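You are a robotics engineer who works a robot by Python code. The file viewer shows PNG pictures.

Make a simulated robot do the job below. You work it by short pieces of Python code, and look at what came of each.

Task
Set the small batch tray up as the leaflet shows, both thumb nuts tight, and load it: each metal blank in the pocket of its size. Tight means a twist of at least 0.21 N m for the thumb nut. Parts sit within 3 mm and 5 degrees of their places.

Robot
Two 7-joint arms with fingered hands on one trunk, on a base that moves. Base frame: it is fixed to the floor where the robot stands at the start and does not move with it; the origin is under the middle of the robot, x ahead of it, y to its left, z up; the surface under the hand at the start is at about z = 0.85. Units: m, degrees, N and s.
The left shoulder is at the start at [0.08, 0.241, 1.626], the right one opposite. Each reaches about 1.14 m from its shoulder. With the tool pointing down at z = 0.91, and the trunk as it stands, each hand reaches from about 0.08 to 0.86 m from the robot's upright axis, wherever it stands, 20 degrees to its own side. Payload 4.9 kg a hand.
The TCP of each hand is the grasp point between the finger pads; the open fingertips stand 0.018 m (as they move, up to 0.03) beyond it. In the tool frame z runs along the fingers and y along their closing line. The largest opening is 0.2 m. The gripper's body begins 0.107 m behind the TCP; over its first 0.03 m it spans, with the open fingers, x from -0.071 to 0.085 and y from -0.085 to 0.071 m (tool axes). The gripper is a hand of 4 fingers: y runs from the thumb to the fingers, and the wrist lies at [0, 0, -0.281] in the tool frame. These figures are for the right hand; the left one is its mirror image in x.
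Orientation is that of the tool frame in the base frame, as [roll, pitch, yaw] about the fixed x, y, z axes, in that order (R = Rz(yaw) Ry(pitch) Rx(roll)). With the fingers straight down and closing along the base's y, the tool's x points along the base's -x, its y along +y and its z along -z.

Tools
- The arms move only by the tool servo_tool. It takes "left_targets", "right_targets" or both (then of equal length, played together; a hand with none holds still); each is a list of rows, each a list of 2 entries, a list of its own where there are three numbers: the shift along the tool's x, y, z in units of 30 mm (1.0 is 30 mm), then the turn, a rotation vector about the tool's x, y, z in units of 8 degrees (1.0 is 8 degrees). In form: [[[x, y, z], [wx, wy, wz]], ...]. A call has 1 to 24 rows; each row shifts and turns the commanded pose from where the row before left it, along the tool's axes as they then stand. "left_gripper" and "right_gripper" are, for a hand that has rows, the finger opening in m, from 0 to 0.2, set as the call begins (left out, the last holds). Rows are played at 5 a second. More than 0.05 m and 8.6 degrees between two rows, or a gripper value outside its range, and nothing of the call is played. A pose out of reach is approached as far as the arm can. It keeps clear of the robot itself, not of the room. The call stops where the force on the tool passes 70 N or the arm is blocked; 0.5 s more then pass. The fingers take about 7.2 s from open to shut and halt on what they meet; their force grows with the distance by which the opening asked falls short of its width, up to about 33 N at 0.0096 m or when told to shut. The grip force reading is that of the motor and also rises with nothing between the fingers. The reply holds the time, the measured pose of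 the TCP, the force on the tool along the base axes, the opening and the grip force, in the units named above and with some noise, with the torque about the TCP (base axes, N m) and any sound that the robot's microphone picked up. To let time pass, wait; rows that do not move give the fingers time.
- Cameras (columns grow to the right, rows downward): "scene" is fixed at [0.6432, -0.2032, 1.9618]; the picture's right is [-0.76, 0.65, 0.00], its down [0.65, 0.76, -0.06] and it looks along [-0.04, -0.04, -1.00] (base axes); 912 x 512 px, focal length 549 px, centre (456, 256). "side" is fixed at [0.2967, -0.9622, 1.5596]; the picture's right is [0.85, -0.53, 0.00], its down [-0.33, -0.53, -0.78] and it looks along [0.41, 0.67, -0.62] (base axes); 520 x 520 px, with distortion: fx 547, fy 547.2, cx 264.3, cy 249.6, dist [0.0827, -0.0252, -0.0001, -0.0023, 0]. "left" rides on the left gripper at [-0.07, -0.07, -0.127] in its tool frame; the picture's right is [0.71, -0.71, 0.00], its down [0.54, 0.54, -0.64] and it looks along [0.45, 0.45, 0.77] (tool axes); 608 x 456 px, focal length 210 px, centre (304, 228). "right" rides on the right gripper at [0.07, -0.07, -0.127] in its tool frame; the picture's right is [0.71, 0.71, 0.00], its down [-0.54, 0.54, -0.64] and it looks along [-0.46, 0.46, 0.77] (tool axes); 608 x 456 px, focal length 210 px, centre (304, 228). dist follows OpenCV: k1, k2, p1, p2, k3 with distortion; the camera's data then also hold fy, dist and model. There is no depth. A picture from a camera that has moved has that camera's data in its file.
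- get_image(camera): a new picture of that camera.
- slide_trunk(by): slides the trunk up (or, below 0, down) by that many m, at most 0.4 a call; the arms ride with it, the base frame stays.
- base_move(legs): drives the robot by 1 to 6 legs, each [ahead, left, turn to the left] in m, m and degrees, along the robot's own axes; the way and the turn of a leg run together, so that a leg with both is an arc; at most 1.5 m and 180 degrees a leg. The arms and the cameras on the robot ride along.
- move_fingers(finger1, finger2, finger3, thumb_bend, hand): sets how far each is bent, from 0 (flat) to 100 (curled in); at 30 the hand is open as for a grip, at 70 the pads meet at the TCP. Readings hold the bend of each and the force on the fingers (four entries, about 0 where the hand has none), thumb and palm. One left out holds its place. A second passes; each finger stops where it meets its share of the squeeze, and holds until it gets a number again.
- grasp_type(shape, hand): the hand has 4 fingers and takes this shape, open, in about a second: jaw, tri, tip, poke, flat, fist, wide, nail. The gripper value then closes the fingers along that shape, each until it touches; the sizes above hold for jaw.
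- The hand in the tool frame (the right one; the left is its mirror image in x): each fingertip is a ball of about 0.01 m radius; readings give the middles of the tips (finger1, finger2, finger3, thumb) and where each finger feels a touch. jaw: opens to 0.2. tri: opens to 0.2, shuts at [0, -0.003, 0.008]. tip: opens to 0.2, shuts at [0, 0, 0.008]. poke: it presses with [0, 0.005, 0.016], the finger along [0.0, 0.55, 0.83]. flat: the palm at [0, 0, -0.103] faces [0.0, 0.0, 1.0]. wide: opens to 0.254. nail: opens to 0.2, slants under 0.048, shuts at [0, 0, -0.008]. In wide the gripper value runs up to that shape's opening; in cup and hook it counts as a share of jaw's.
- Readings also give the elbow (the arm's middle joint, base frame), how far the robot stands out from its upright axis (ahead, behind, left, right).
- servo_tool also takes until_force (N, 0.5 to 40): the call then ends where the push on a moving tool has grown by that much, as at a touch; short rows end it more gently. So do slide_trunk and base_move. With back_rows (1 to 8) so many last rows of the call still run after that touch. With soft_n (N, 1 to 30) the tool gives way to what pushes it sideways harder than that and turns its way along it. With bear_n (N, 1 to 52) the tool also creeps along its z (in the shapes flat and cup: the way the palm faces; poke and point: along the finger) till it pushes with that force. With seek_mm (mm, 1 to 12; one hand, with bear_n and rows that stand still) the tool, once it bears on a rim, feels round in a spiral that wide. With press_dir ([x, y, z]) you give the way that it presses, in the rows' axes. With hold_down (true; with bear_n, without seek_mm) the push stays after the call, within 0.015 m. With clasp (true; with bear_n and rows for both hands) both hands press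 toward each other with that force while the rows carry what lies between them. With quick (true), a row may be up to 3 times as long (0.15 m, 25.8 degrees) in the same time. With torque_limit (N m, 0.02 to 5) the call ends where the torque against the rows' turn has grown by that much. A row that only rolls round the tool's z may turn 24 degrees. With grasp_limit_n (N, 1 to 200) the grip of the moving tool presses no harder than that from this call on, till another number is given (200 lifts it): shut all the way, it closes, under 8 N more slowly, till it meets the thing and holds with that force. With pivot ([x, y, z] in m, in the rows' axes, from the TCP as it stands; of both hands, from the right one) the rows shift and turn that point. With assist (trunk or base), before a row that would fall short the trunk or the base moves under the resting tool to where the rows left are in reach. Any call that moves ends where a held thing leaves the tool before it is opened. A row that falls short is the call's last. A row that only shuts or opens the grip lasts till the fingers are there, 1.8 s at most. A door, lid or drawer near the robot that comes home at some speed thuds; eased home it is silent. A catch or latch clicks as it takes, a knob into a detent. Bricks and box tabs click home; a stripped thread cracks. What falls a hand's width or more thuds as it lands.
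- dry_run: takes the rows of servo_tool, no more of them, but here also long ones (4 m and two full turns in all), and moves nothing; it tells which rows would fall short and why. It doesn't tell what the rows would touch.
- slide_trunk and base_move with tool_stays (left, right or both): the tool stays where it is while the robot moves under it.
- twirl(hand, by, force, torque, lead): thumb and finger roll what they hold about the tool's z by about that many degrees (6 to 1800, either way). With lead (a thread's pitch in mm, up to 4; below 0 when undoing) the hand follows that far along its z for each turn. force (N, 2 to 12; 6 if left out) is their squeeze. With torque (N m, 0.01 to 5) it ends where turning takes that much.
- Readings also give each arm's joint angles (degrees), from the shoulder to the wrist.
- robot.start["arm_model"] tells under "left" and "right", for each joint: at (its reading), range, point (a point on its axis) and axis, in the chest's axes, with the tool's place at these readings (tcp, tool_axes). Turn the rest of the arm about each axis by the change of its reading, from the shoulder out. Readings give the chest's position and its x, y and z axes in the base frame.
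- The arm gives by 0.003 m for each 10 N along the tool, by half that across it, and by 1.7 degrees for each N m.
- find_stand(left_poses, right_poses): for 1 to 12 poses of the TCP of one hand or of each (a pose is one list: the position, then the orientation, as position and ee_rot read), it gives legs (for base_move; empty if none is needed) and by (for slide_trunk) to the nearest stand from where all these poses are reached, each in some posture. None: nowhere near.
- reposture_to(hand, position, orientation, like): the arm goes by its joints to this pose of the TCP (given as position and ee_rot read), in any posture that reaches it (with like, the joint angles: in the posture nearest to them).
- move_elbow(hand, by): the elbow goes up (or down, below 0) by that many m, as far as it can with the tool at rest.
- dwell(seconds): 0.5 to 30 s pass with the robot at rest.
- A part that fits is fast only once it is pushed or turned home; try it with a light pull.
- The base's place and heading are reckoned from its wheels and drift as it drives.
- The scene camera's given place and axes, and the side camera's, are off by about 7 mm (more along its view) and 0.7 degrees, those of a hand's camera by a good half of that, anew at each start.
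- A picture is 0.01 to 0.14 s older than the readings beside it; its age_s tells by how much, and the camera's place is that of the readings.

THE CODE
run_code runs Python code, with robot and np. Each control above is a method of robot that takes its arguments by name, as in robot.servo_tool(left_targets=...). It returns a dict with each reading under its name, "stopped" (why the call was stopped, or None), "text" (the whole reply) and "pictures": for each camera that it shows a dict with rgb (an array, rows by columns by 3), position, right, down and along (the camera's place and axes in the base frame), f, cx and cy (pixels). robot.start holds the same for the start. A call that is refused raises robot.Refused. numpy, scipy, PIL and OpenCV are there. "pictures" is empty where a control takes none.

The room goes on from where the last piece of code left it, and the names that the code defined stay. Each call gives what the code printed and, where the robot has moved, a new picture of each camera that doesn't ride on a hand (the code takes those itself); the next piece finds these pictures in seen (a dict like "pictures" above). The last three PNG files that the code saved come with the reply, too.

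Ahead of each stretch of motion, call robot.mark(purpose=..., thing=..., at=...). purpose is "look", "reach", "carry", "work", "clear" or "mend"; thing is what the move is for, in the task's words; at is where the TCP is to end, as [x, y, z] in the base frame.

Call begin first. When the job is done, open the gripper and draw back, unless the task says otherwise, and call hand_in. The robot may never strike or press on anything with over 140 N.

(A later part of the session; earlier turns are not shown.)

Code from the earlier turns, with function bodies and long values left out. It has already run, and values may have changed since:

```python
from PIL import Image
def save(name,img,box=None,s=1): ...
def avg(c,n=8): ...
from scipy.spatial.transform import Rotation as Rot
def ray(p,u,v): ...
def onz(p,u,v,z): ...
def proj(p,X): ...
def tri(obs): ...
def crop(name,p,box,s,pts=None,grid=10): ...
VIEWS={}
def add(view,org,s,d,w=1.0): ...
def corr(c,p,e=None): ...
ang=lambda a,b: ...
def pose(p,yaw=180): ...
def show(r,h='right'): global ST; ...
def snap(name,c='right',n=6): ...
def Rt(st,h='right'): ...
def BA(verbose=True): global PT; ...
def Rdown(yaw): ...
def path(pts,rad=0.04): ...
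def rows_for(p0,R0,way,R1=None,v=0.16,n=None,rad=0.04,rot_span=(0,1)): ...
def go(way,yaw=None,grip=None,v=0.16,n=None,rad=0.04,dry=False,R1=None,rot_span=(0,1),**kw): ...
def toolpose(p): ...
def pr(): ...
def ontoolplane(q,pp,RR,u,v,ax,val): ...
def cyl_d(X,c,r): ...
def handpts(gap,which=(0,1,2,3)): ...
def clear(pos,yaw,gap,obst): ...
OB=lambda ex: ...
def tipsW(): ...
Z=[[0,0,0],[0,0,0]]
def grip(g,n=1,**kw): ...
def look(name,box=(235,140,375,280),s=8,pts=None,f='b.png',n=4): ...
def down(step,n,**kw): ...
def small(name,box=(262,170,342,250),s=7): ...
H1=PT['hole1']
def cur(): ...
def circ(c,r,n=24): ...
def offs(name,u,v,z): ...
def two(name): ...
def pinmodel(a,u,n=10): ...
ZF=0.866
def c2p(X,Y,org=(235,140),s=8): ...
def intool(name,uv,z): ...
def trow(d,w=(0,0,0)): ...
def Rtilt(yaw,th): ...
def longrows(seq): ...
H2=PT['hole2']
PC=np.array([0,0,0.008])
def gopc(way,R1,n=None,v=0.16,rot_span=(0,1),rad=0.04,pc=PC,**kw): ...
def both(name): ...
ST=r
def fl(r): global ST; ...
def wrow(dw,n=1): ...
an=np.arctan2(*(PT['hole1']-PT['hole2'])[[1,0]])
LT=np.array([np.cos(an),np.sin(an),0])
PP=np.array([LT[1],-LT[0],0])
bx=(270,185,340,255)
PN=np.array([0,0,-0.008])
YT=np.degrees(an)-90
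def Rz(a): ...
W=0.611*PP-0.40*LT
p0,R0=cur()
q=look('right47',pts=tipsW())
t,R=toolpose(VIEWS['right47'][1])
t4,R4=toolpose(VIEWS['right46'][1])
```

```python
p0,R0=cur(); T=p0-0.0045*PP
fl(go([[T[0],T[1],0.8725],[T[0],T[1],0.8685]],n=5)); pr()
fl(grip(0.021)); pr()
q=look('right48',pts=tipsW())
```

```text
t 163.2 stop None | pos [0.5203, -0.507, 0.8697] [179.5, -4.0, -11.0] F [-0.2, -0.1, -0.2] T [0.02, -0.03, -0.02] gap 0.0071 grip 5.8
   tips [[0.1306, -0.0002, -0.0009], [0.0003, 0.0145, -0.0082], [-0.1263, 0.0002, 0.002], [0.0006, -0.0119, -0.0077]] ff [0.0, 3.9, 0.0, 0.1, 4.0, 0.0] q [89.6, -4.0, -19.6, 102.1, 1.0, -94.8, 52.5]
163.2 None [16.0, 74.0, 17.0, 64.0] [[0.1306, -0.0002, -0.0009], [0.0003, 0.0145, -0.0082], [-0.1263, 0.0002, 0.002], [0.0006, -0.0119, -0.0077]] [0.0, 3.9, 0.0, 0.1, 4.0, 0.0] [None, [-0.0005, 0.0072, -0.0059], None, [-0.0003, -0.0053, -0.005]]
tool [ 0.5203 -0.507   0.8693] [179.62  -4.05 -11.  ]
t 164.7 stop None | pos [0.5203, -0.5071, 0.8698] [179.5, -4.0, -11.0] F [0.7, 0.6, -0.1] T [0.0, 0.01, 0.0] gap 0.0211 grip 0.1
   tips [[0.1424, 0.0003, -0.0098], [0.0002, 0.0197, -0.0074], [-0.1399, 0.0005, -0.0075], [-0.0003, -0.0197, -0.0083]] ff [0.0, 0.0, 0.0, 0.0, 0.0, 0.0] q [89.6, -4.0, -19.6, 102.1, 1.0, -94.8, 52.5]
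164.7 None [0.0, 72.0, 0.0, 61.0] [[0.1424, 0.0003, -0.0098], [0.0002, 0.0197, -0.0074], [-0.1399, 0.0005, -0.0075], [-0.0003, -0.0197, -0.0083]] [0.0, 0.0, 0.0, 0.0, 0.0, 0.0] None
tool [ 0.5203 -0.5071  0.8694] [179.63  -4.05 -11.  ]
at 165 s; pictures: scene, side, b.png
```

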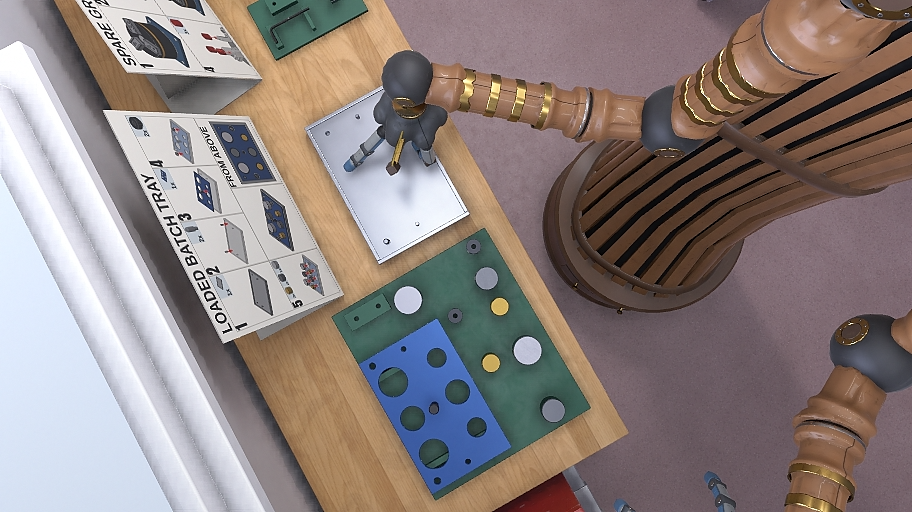

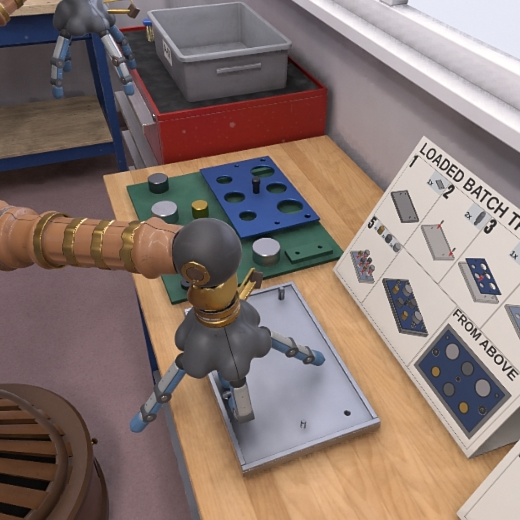

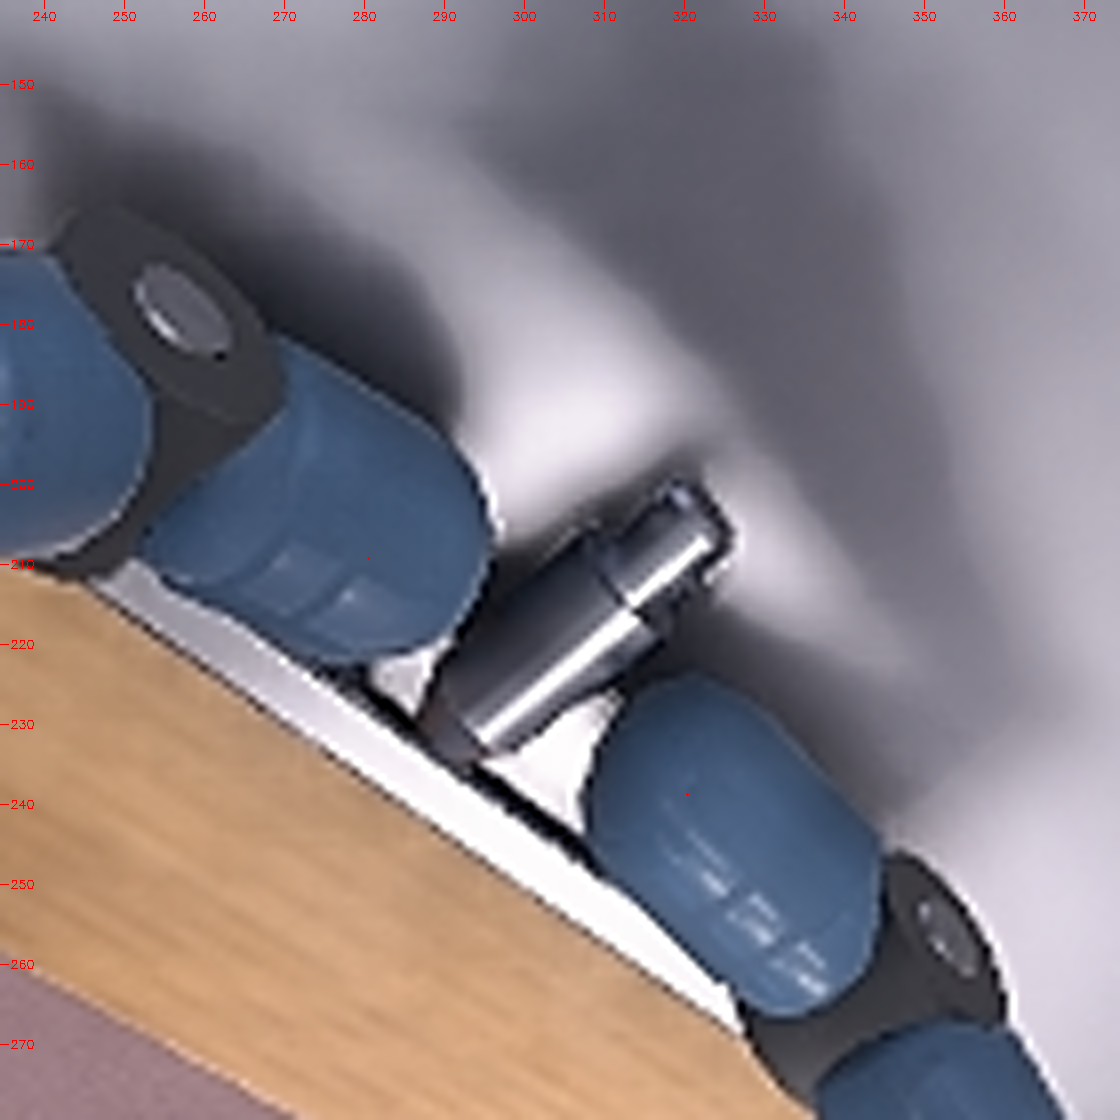

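```python
p0,R0=cur(); Pe=p0+offs('right48',*c2p(705,520),ZF+0.006); Pt=p0+offs('right48',*c2p(478,703),ZF+0.006); uu=(Pt-Pe)/np.linalg.norm(Pt-Pe); yw=np.degrees(np.arctan2(-uu[1],-uu[0])); print(Pe,Pt,yw,p0+R0@PN)
Gp=Pe+0.021*uu; print(Gp@PP)
fl(gopc([[Gp[0],Gp[1],ZF+0.0135]],Rtilt(YT,45),n=10,pc=PN)); pr(); print(tipsW(),tipsW()@PP)
q=look('right49',pts=tipsW())
ps=snap('side49','side',3); q2=corr('side',ps); crop('a.png',q2,(100,330,300,520),5,pts=proj(q2,tipsW()))
```

```text
[ 0.539  -0.5119  0.8724] [ 0.5118 -0.5059  0.8724] -12.44921520409869 [ 0.5197 -0.507   0.8773]
0.6053362752470021
t 168.0 stop None | pos [0.5245, -0.5074, 0.8731] [-179.7, -45.1, -11.3] F [-0.1, 0.5, 0.1] T [0.01, 0.03, -0.01] gap 0.0215 grip 0.1
   tips [[0.1456, 0.0, -0.0135], [0.0002, 0.0197, -0.0074], [-0.1445, -0.0004, -0.0138], [-0.0003, -0.0197, -0.0083]] ff [0.1, 0.0, 0.1, 0.0, 0.0, 0.0] q [88.9, -18.3, -0.1, 104.1, 41.3, -63.7, 22.3]
168.0 None [0.0, 72.0, 0.0, 61.0] [[0.1456, 0.0, -0.0135], [0.0002, 0.0197, -0.0074], [-0.1445, -0.0004, -0.0138], [-0.0003, -0.0197, -0.0083]] [0.1, 0.0, 0.1, 0.0, 0.0, 0.0] None
tool [ 0.5251 -0.5077  0.8728] [-179.66  -45.14  -11.27]
[[ 0.6165 -0.5259  0.9855]
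 [ 0.5164 -0.526   0.8781]
 [ 0.4156 -0.4855  0.7801]
 [ 0.5229 -0.4872  0.8785]] [0.705  0.6068 0.5002 0.6058]
at 168 s; pictures: scene, side, b.png, a.png
```

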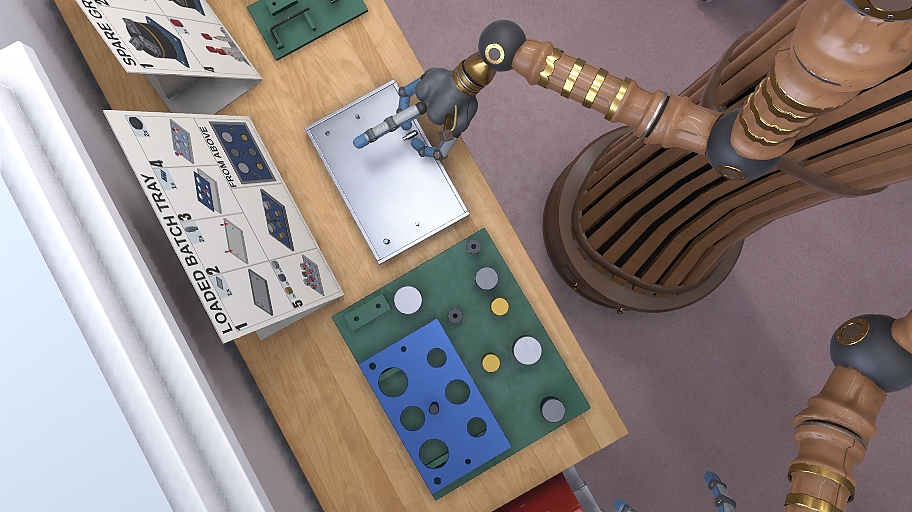

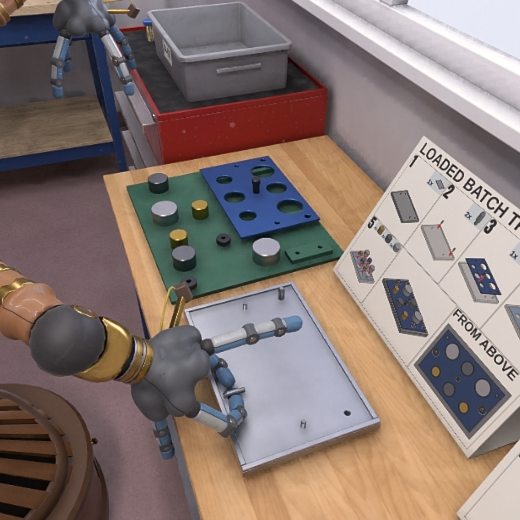

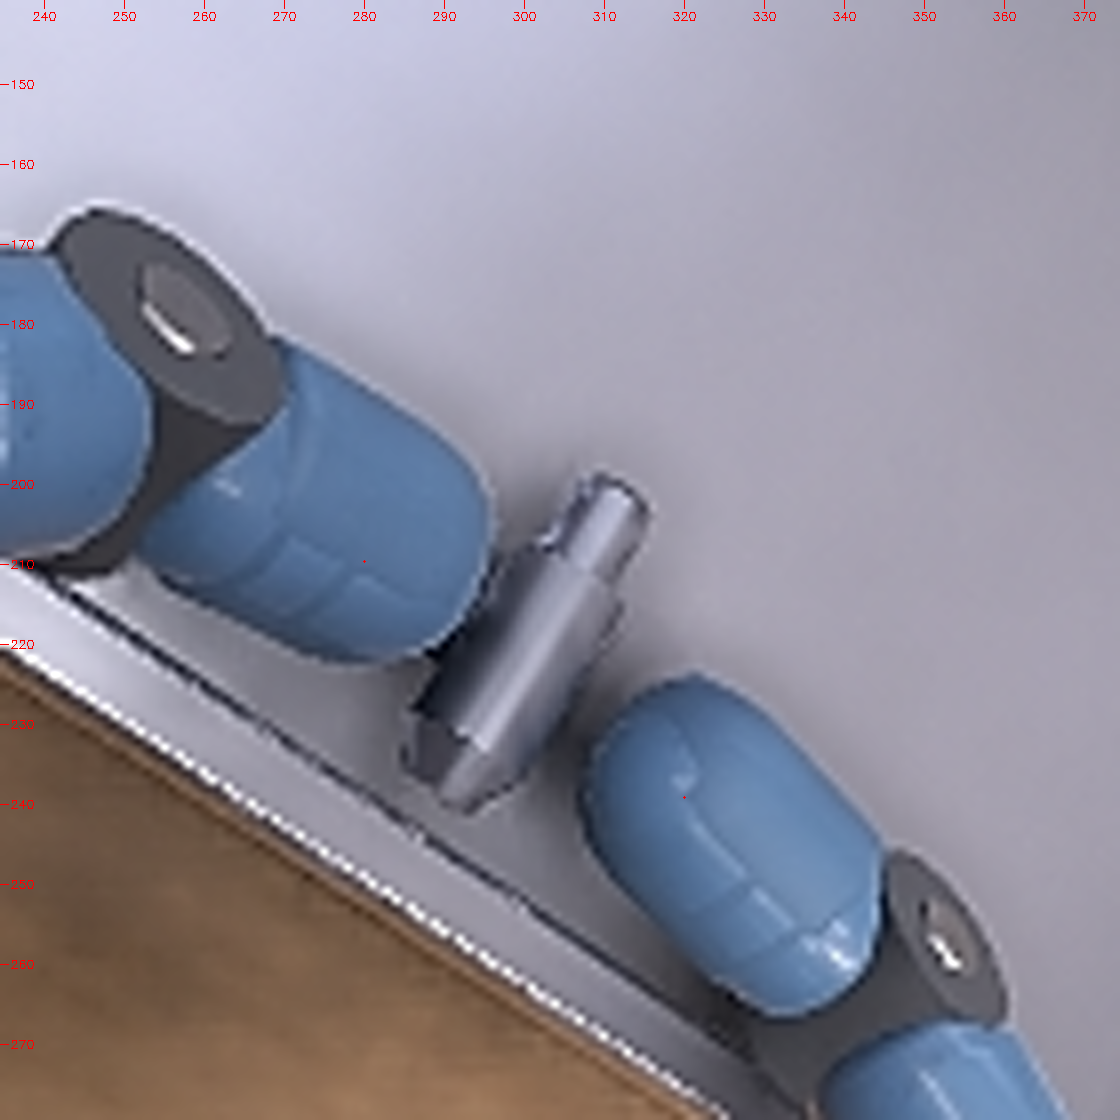

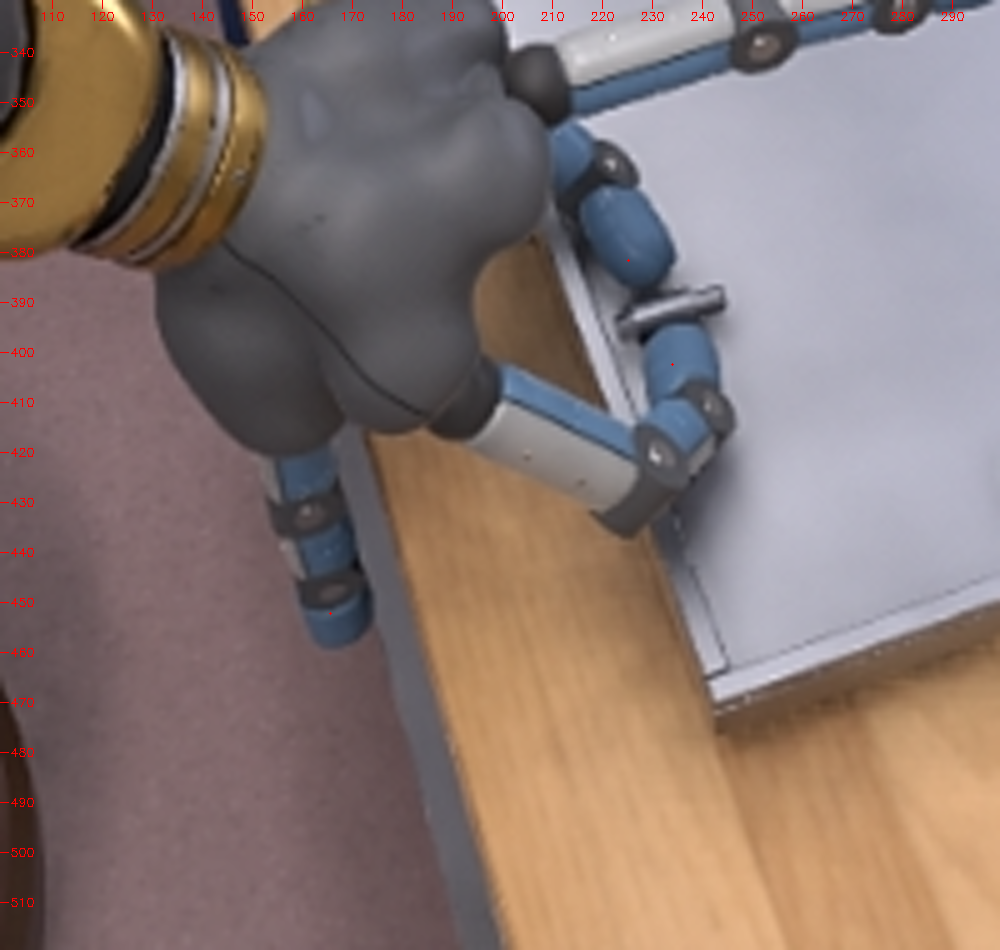

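```python
t,R=toolpose(VIEWS['right49'][1]); d=offs('right49',*c2p(615,503),ZF+0.006)-R@PN; d2=offs('right49',*c2p(470,742),ZF+0.006)-R@PN
print(d@PP,d@LT,d2@PP,d2@LT,d[2])
mv=(d@PP-0.021)*PP*0.7+(0.3*d@LT+0.7*d2@LT)*LT*0.7; print(mv)
fl(robot.servo_tool(right_targets=wrow(mv+[0,0,-0.002],2)+wrow([0,0,-0.0035],3)+[Z])); print(ST['right_ft_force'],tipsW())
i0=small('right50',bx,8); Image.fromarray(i0).save('b.png')
```

```text
0.020162415592909107 -0.0003715269595128278 -0.006816942163097546 -0.0003957174783092475 -0.006135633738676643
[-0.0006 -0.0002 -0.    ]
169.4 None [0.0, 72.0, 0.0, 60.0] [[0.1456, 0.0, -0.0135], [0.001, 0.0201, -0.0093], [-0.1457, -0.0008, -0.0128], [-0.0005, -0.0199, -0.0083]] [0.0, 1.2, 0.1, 0.0, 4.0, 0.0] [None, [-0.0041, 0.0131, 0.0016], None, [-0.0055, -0.0128, 0.0019]]
[1.7, 0.1, 5.0] [[ 0.6154 -0.527   0.9834]
 [ 0.5147 -0.527   0.8776]
 [ 0.4152 -0.4855  0.7759]
 [ 0.5221 -0.4877  0.876 ]]
at 169 s; pictures: scene, side, b.png
```

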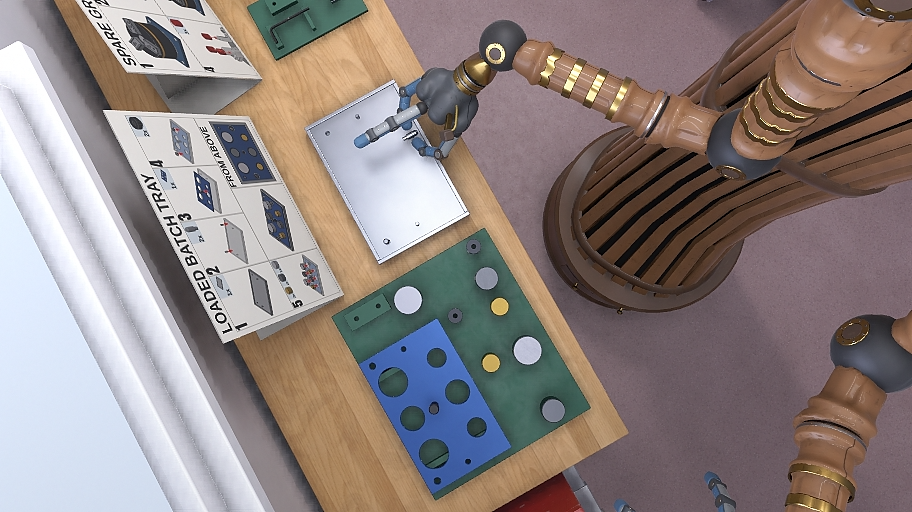

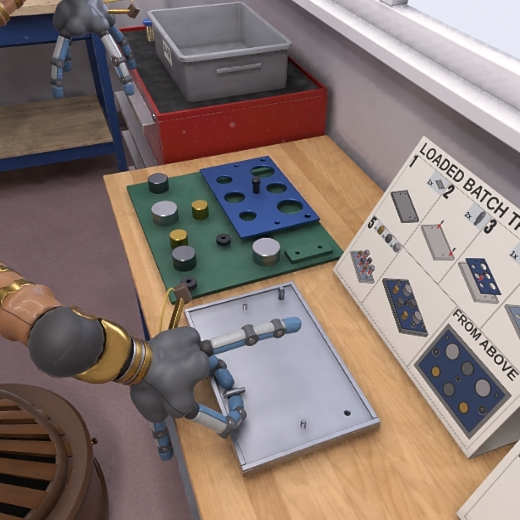

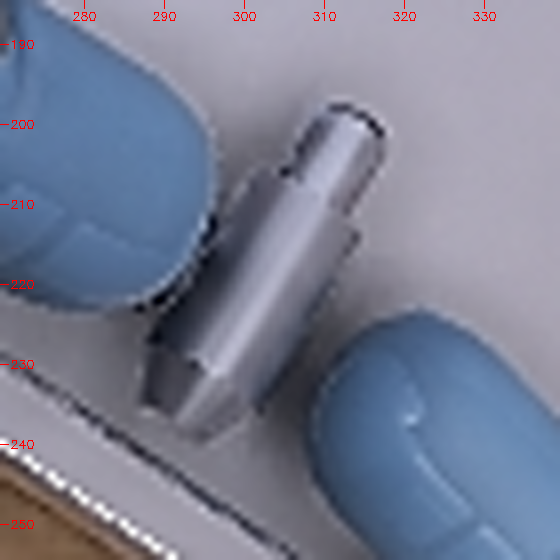

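```python
q=two('n1')
q=look('n1b',box=(255,165,355,265),s=10,f='c.png')
print(PN,PC,YT,ZF,Pe,uu,Gp,W,H1,H2)
```

```text
[ 0.     0.    -0.008] [0.    0.    0.008] -10.933629995378624 0.866 [ 0.539  -0.5119  0.8724] [-0.9765  0.2156  0.    ] [ 0.5185 -0.5074  0.8724] [ 0.524  -0.5086  0.    ] [ 0.6998 -0.3703  0.8666] [ 0.6515 -0.6203  0.8665]
at 169 s; pictures: a.png, b.png, c.png
```

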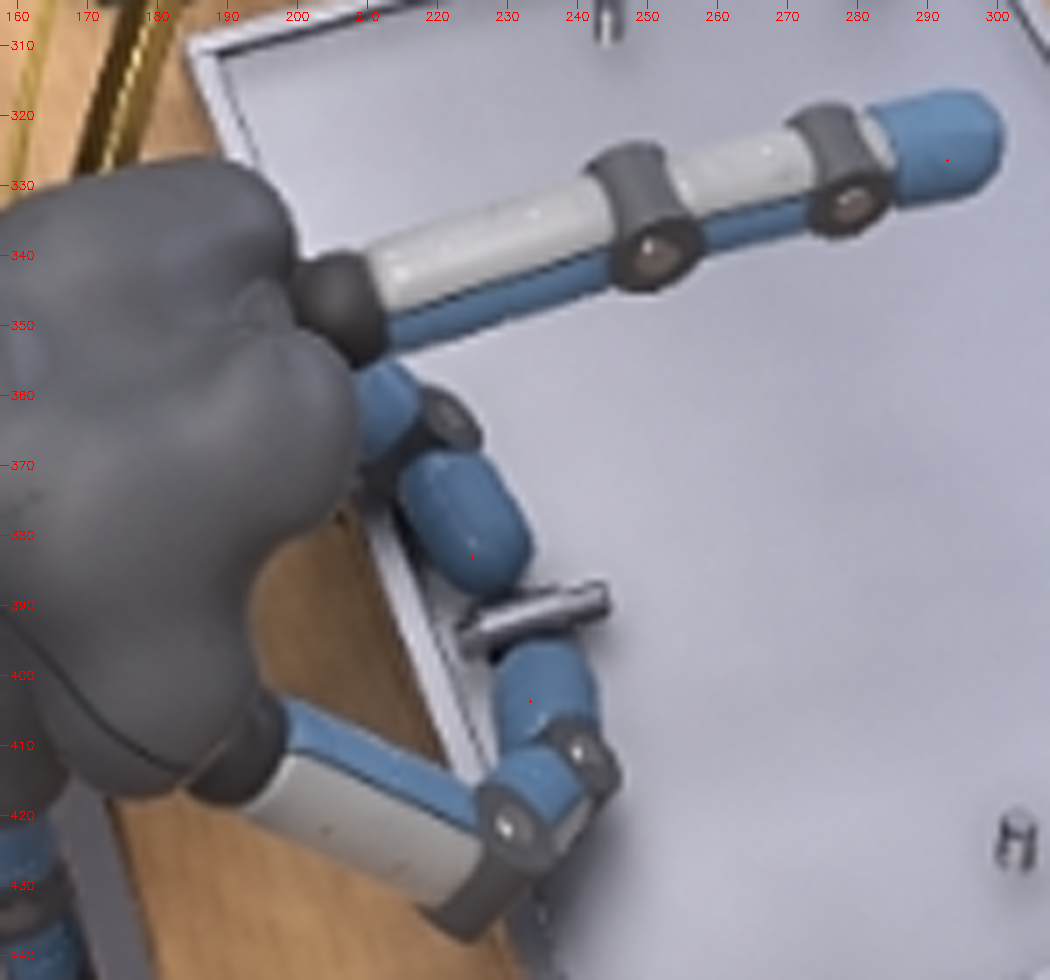

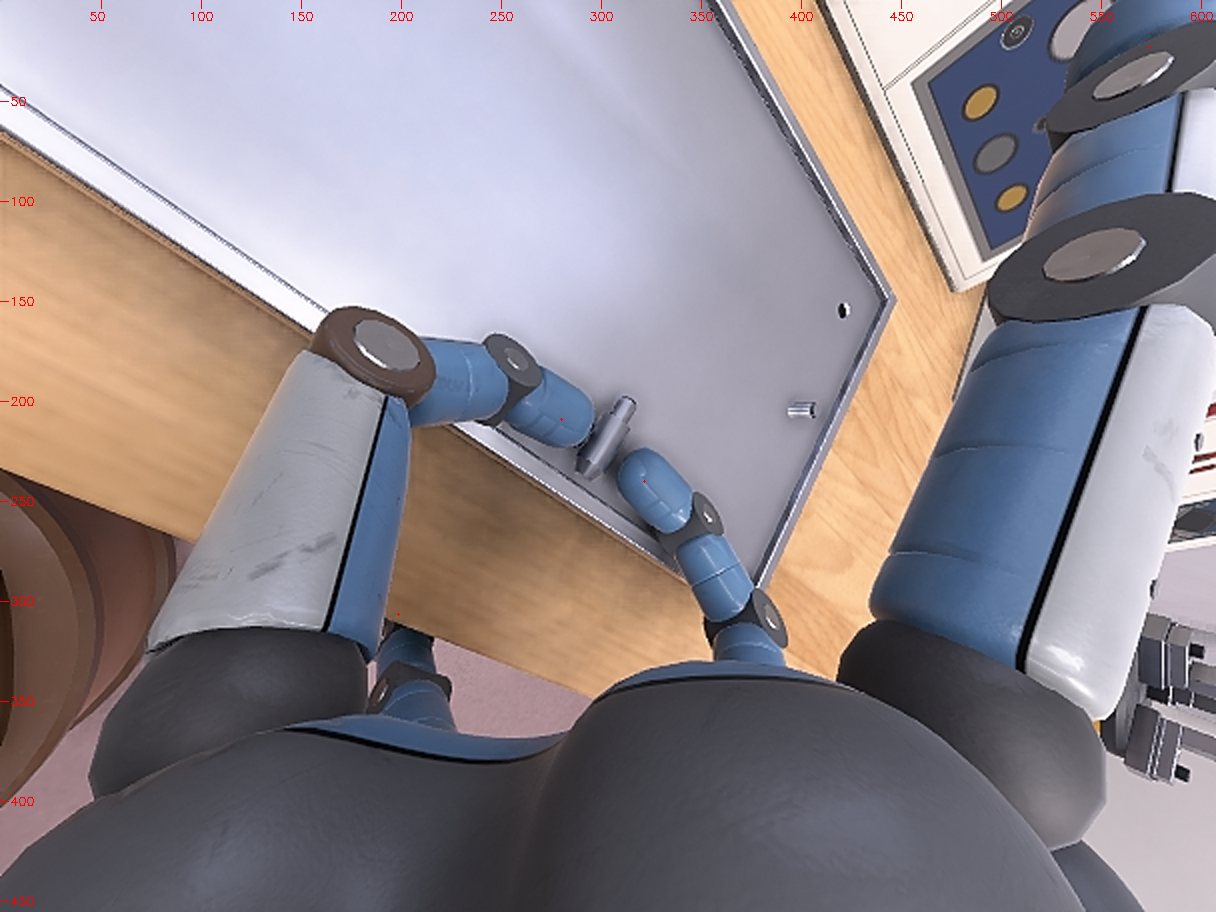

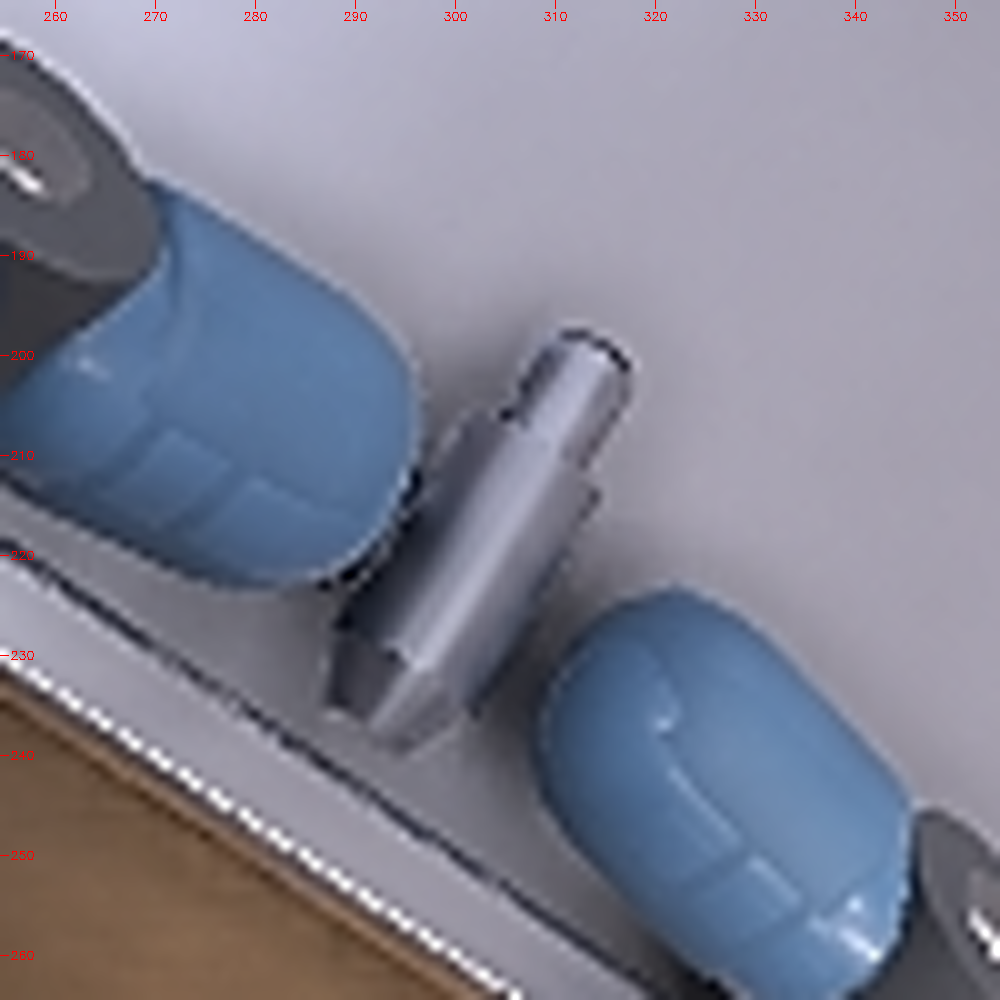

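```python
robot.mark(purpose='mend',thing='fallen locating pin',at=[0.524,-0.508,0.879])
r=grip(0.004,n=1,grasp_limit_n=5); print(r.get('right_touch'), r['right_bend'])
a=small('c1',box=(262,180,342,260))
if max(r['right_finger forces'][1],r['right_finger forces'][4])<3 or r['right_finger_gap']>0.014:
    r=grip(0.004,n=2,grasp_limit_n=5); print(r.get('right_touch'), r['right_bend'])
q=look('n2',box=(255,165,355,265),s=10,f='c.png')
```

```text
t 170.5 stop None | pos [0.5246, -0.5075, 0.8698] [-179.6, -45.3, -11.5] F [1.5, 0.6, 5.8] T [0.07, 0.04, 0.01] gap 0.0098 grip 5.1
   tips [[0.1367, 0.0004, -0.0061], [0.0014, 0.0129, -0.0089], [-0.136, 0.0003, -0.0057], [-0.0002, -0.0122, -0.0098]] ff [0.0, 3.7, 0.1, 0.0, 6.8, 0.0] q [88.8, -18.3, 0.1, 103.7, 41.6, -63.5, 21.9]
[None, [-0.002, 0.006, -0.0055], None, [-0.0037, -0.0061, -0.0027]] [11.0, 74.0, 12.0, 63.0]
at 171 s; pictures: scene, side, c.png
```

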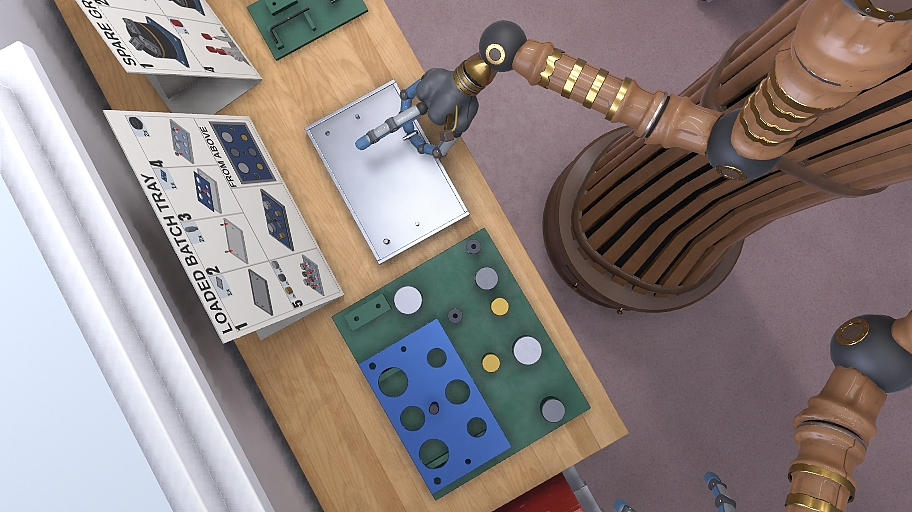

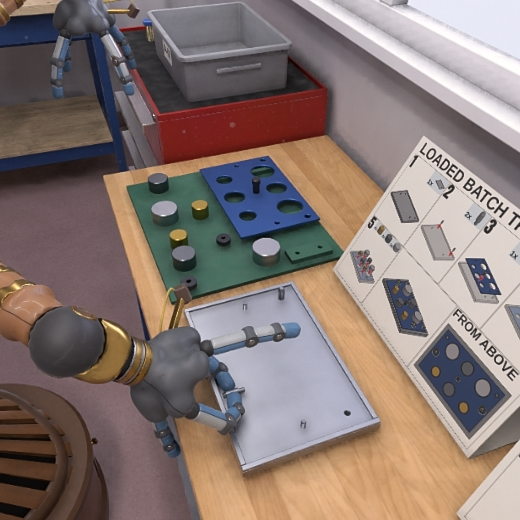

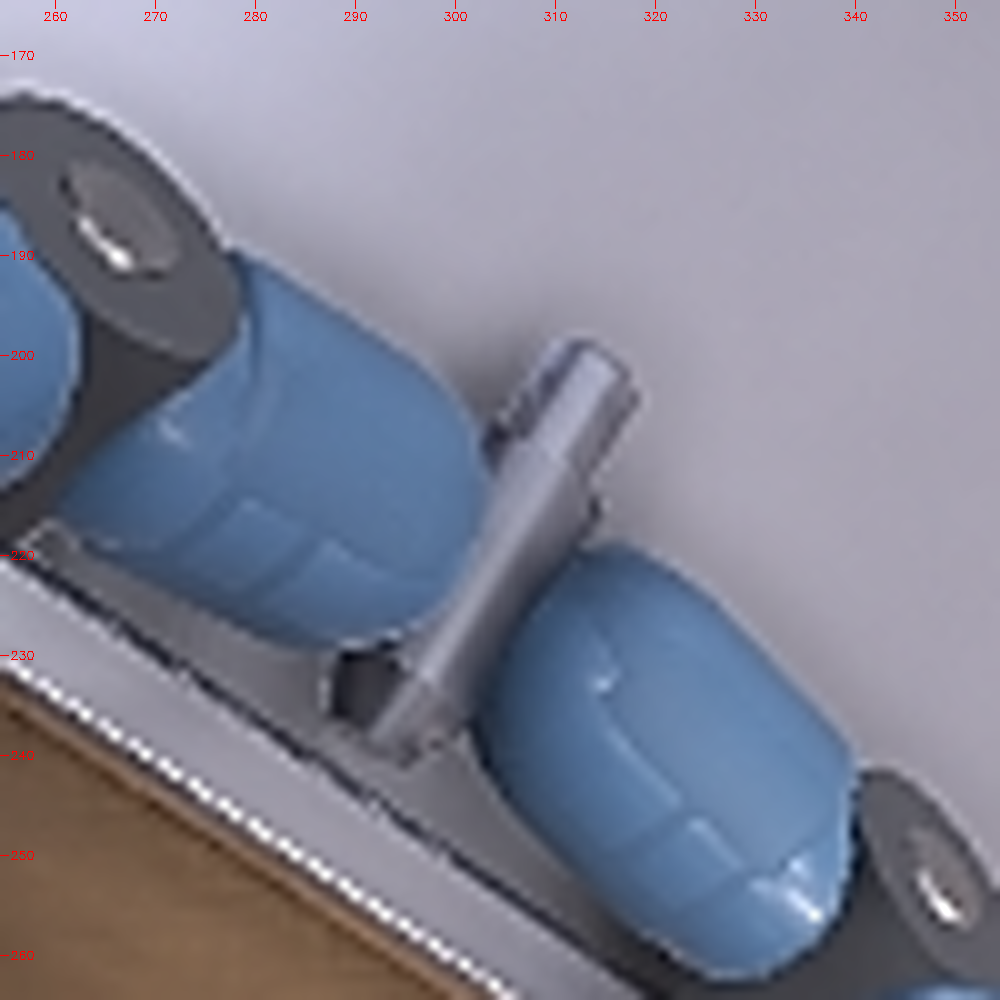

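```python
r=down(-0.004,2); print(r.get('right_touch'), r['right_bend'])
q=look('n3',box=(255,165,355,265),s=10,f='c.png',n=2)
ps=snap('sn3','side',2); q2=corr('side',ps); c=proj(q2,cur()[0])[0].astype(int)
crop('a.png',q2,(c[0]-40,c[1]-40,c[0]+40,c[1]+35),12)
```

```text
t 171.4 stop None | pos [0.5232, -0.5087, 0.8762] [-179.6, -45.1, -11.4] F [-1.4, 0.2, -1.9] T [-0.01, 0.01, 0.03] gap 0.0092 grip 5.0
   tips [[0.1245, 0.0003, 0.0015], [0.0014, 0.0129, -0.0089], [-0.1281, 0.0004, -0.0001], [-0.0002, -0.0122, -0.0098]] ff [0.0, 2.2, 1.9, 0.1, 2.2, 0.0] q [88.7, -18.5, 0.2, 104.7, 41.3, -64.1, 22.5]
[None, [-0.0022, 0.006, -0.0063], [-0.1046, 0.0002, -0.0258], [-0.0014, -0.006, -0.0067]] [19.0, 74.0, 18.0, 63.0]
at 171 s; pictures: scene, side, c.png, a.png
```

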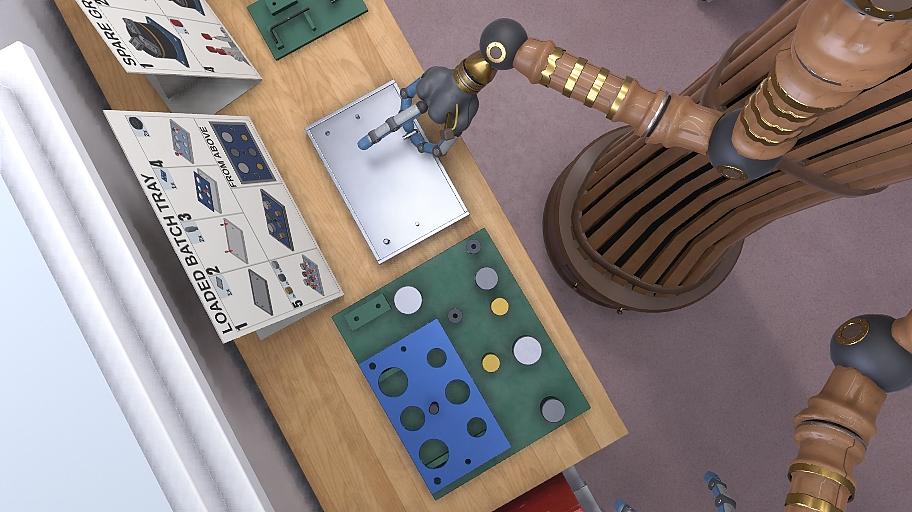

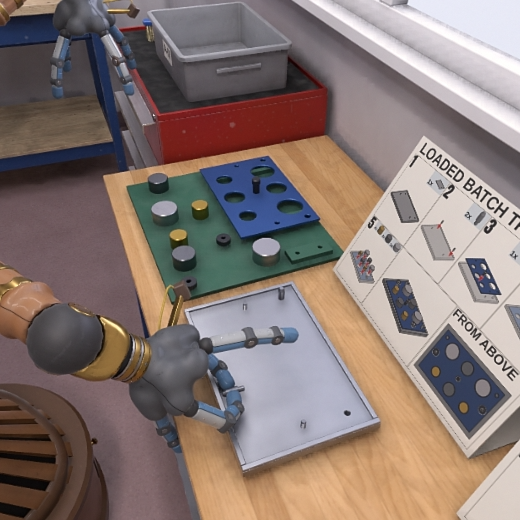

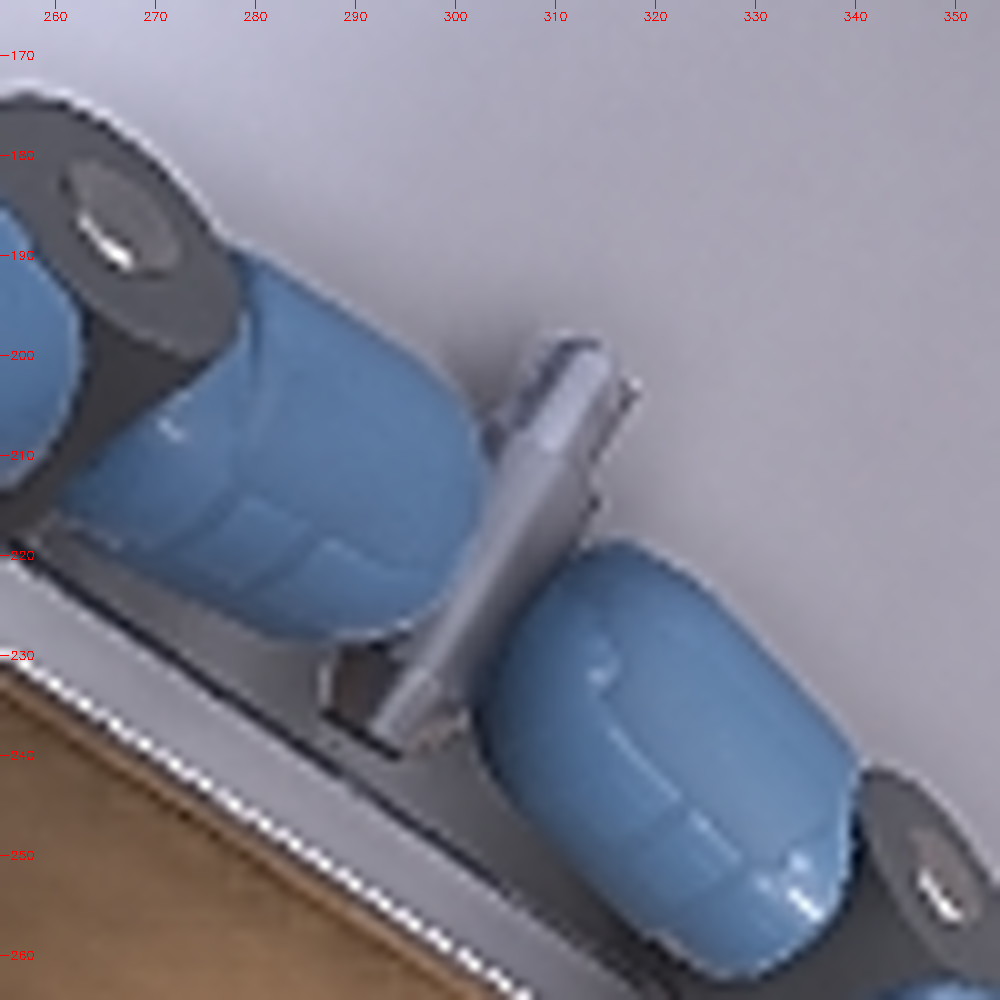

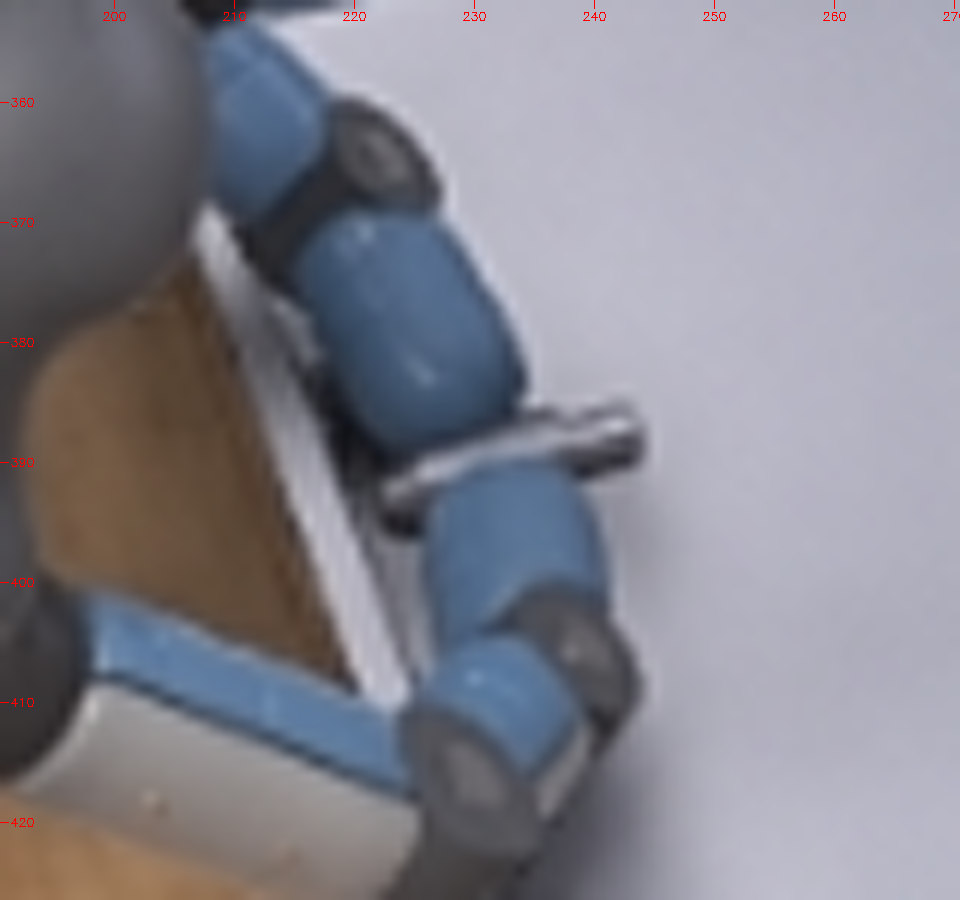

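```python
def PL(perp,lat,z): return np.array([PP[0]*perp+LT[0]*lat,PP[1]*perp+LT[1]*lat,z])
def pl(p): return np.round([p[0]*PP[0]+p[1]*PP[1],p[0]*LT[0]+p[1]*LT[1],p[2]],4)
def seqrows(p,R,seq):
    rows=[]
    for p1,R1 in seq:
        rows.append([np.round(R.T@(np.array(p1)-p)/0.03,6).tolist(),np.round(np.degrees(Rot.from_matrix(R.T@R1).as_rotvec())/8,6).tolist()]); p,R=np.array(p1),R1
    return rows
def Ry(a): return Rot.from_euler('y',a,degrees=True).as_matrix()
def Rx(a): return Rot.from_euler('x',a,degrees=True).as_matrix()
p0,R0=cur(); c0=p0+R0@PN; a0=pl(c0); print(a0)
seq=[]
for i,(dp,z) in enumerate([(-0.001,0.0),(-0.001,0.003),(0.001,0.009),(0.005,0.017),(0.010,0.025),(0.014,0.030)]):
    seq.append((PL(a0[0]+dp,a0[1],a0[2]+z),R0@Ry(-7.5*(i+1))))
pv,Rv=seq[-1]
for i in range(10): seq.append((pv,Rv@Rz(-18*(i+1))))
Rv2=seq[-1][1]
for i,(pp_,z) in enumerate([(0.615,0.911),(0.610,0.909),(0.606,0.906),(0.603,0.903),(0.601,0.899),(0.600,0.896)]):
    seq.append((PL(pp_,a0[1],z),Rv2@Ry(-41/6*(i+1))))
rows=seqrows(c0,R0,seq)
print(len(rows),pl(pv),np.round(Rot.from_matrix(seq[-1][1]).as_euler('xyz',degrees=True),1))
print(robot.dry_run(right_targets=rows)['text'])
robot.mark(purpose='mend',thing='fallen locating pin',at=[float(v) for v in np.round(seq[-1][0]-seq[-1][1]@PN,3)])
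r=show(robot.servo_tool(right_targets=rows,pivot=list(map(float,PN)))); print(r.get('right_touch'), r['right_bend'])
q=look('n4',box=(255,165,355,265),s=10,f='c.png',n=2)
ps=snap('sn4','side',2); q2=corr('side',ps); c=proj(q2,cur()[0])[0].astype(int)
crop('a.png',q2,(c[0]-40,c[1]-40,c[0]+40,c[1]+35),12)
```

```text
[ 0.6043 -0.3996  0.8821]
22 [ 0.6183 -0.3996  0.9121] [179.6  41.1 168.6]
every row is in reach
right fingertips at the last pose, as now bent (base frame): [[0.428, -0.489, 0.806], [0.515, -0.493, 0.896], [0.614, -0.526, 0.974], [0.511, -0.519, 0.896]]
t 176.3 stop None | pos [0.5198, -0.5079, 0.8895] [179.9, 40.7, 168.9] F [-1.0, 0.1, -0.2] T [0.04, 0.06, -0.01] gap 0.0075 grip 3.4
   tips [[0.1237, -0.0001, 0.0016], [0.0014, 0.0131, -0.0081], [-0.121, 0.0002, 0.0044], [-0.0002, -0.0122, -0.0098]] ff [1.0, 3.1, 0.0, 0.0, 3.2, 0.0] q [87.4, -18.2, 0.0, 108.4, 35.4, -68.1, -151.9]
[[0.1123, -0.0003, -0.0048], [-0.0008, 0.006, -0.0053], None, [-0.0018, -0.0051, -0.0066]] [21.0, 74.0, 22.0, 63.0]
at 176 s; pictures: scene, side, c.png, a.png
```

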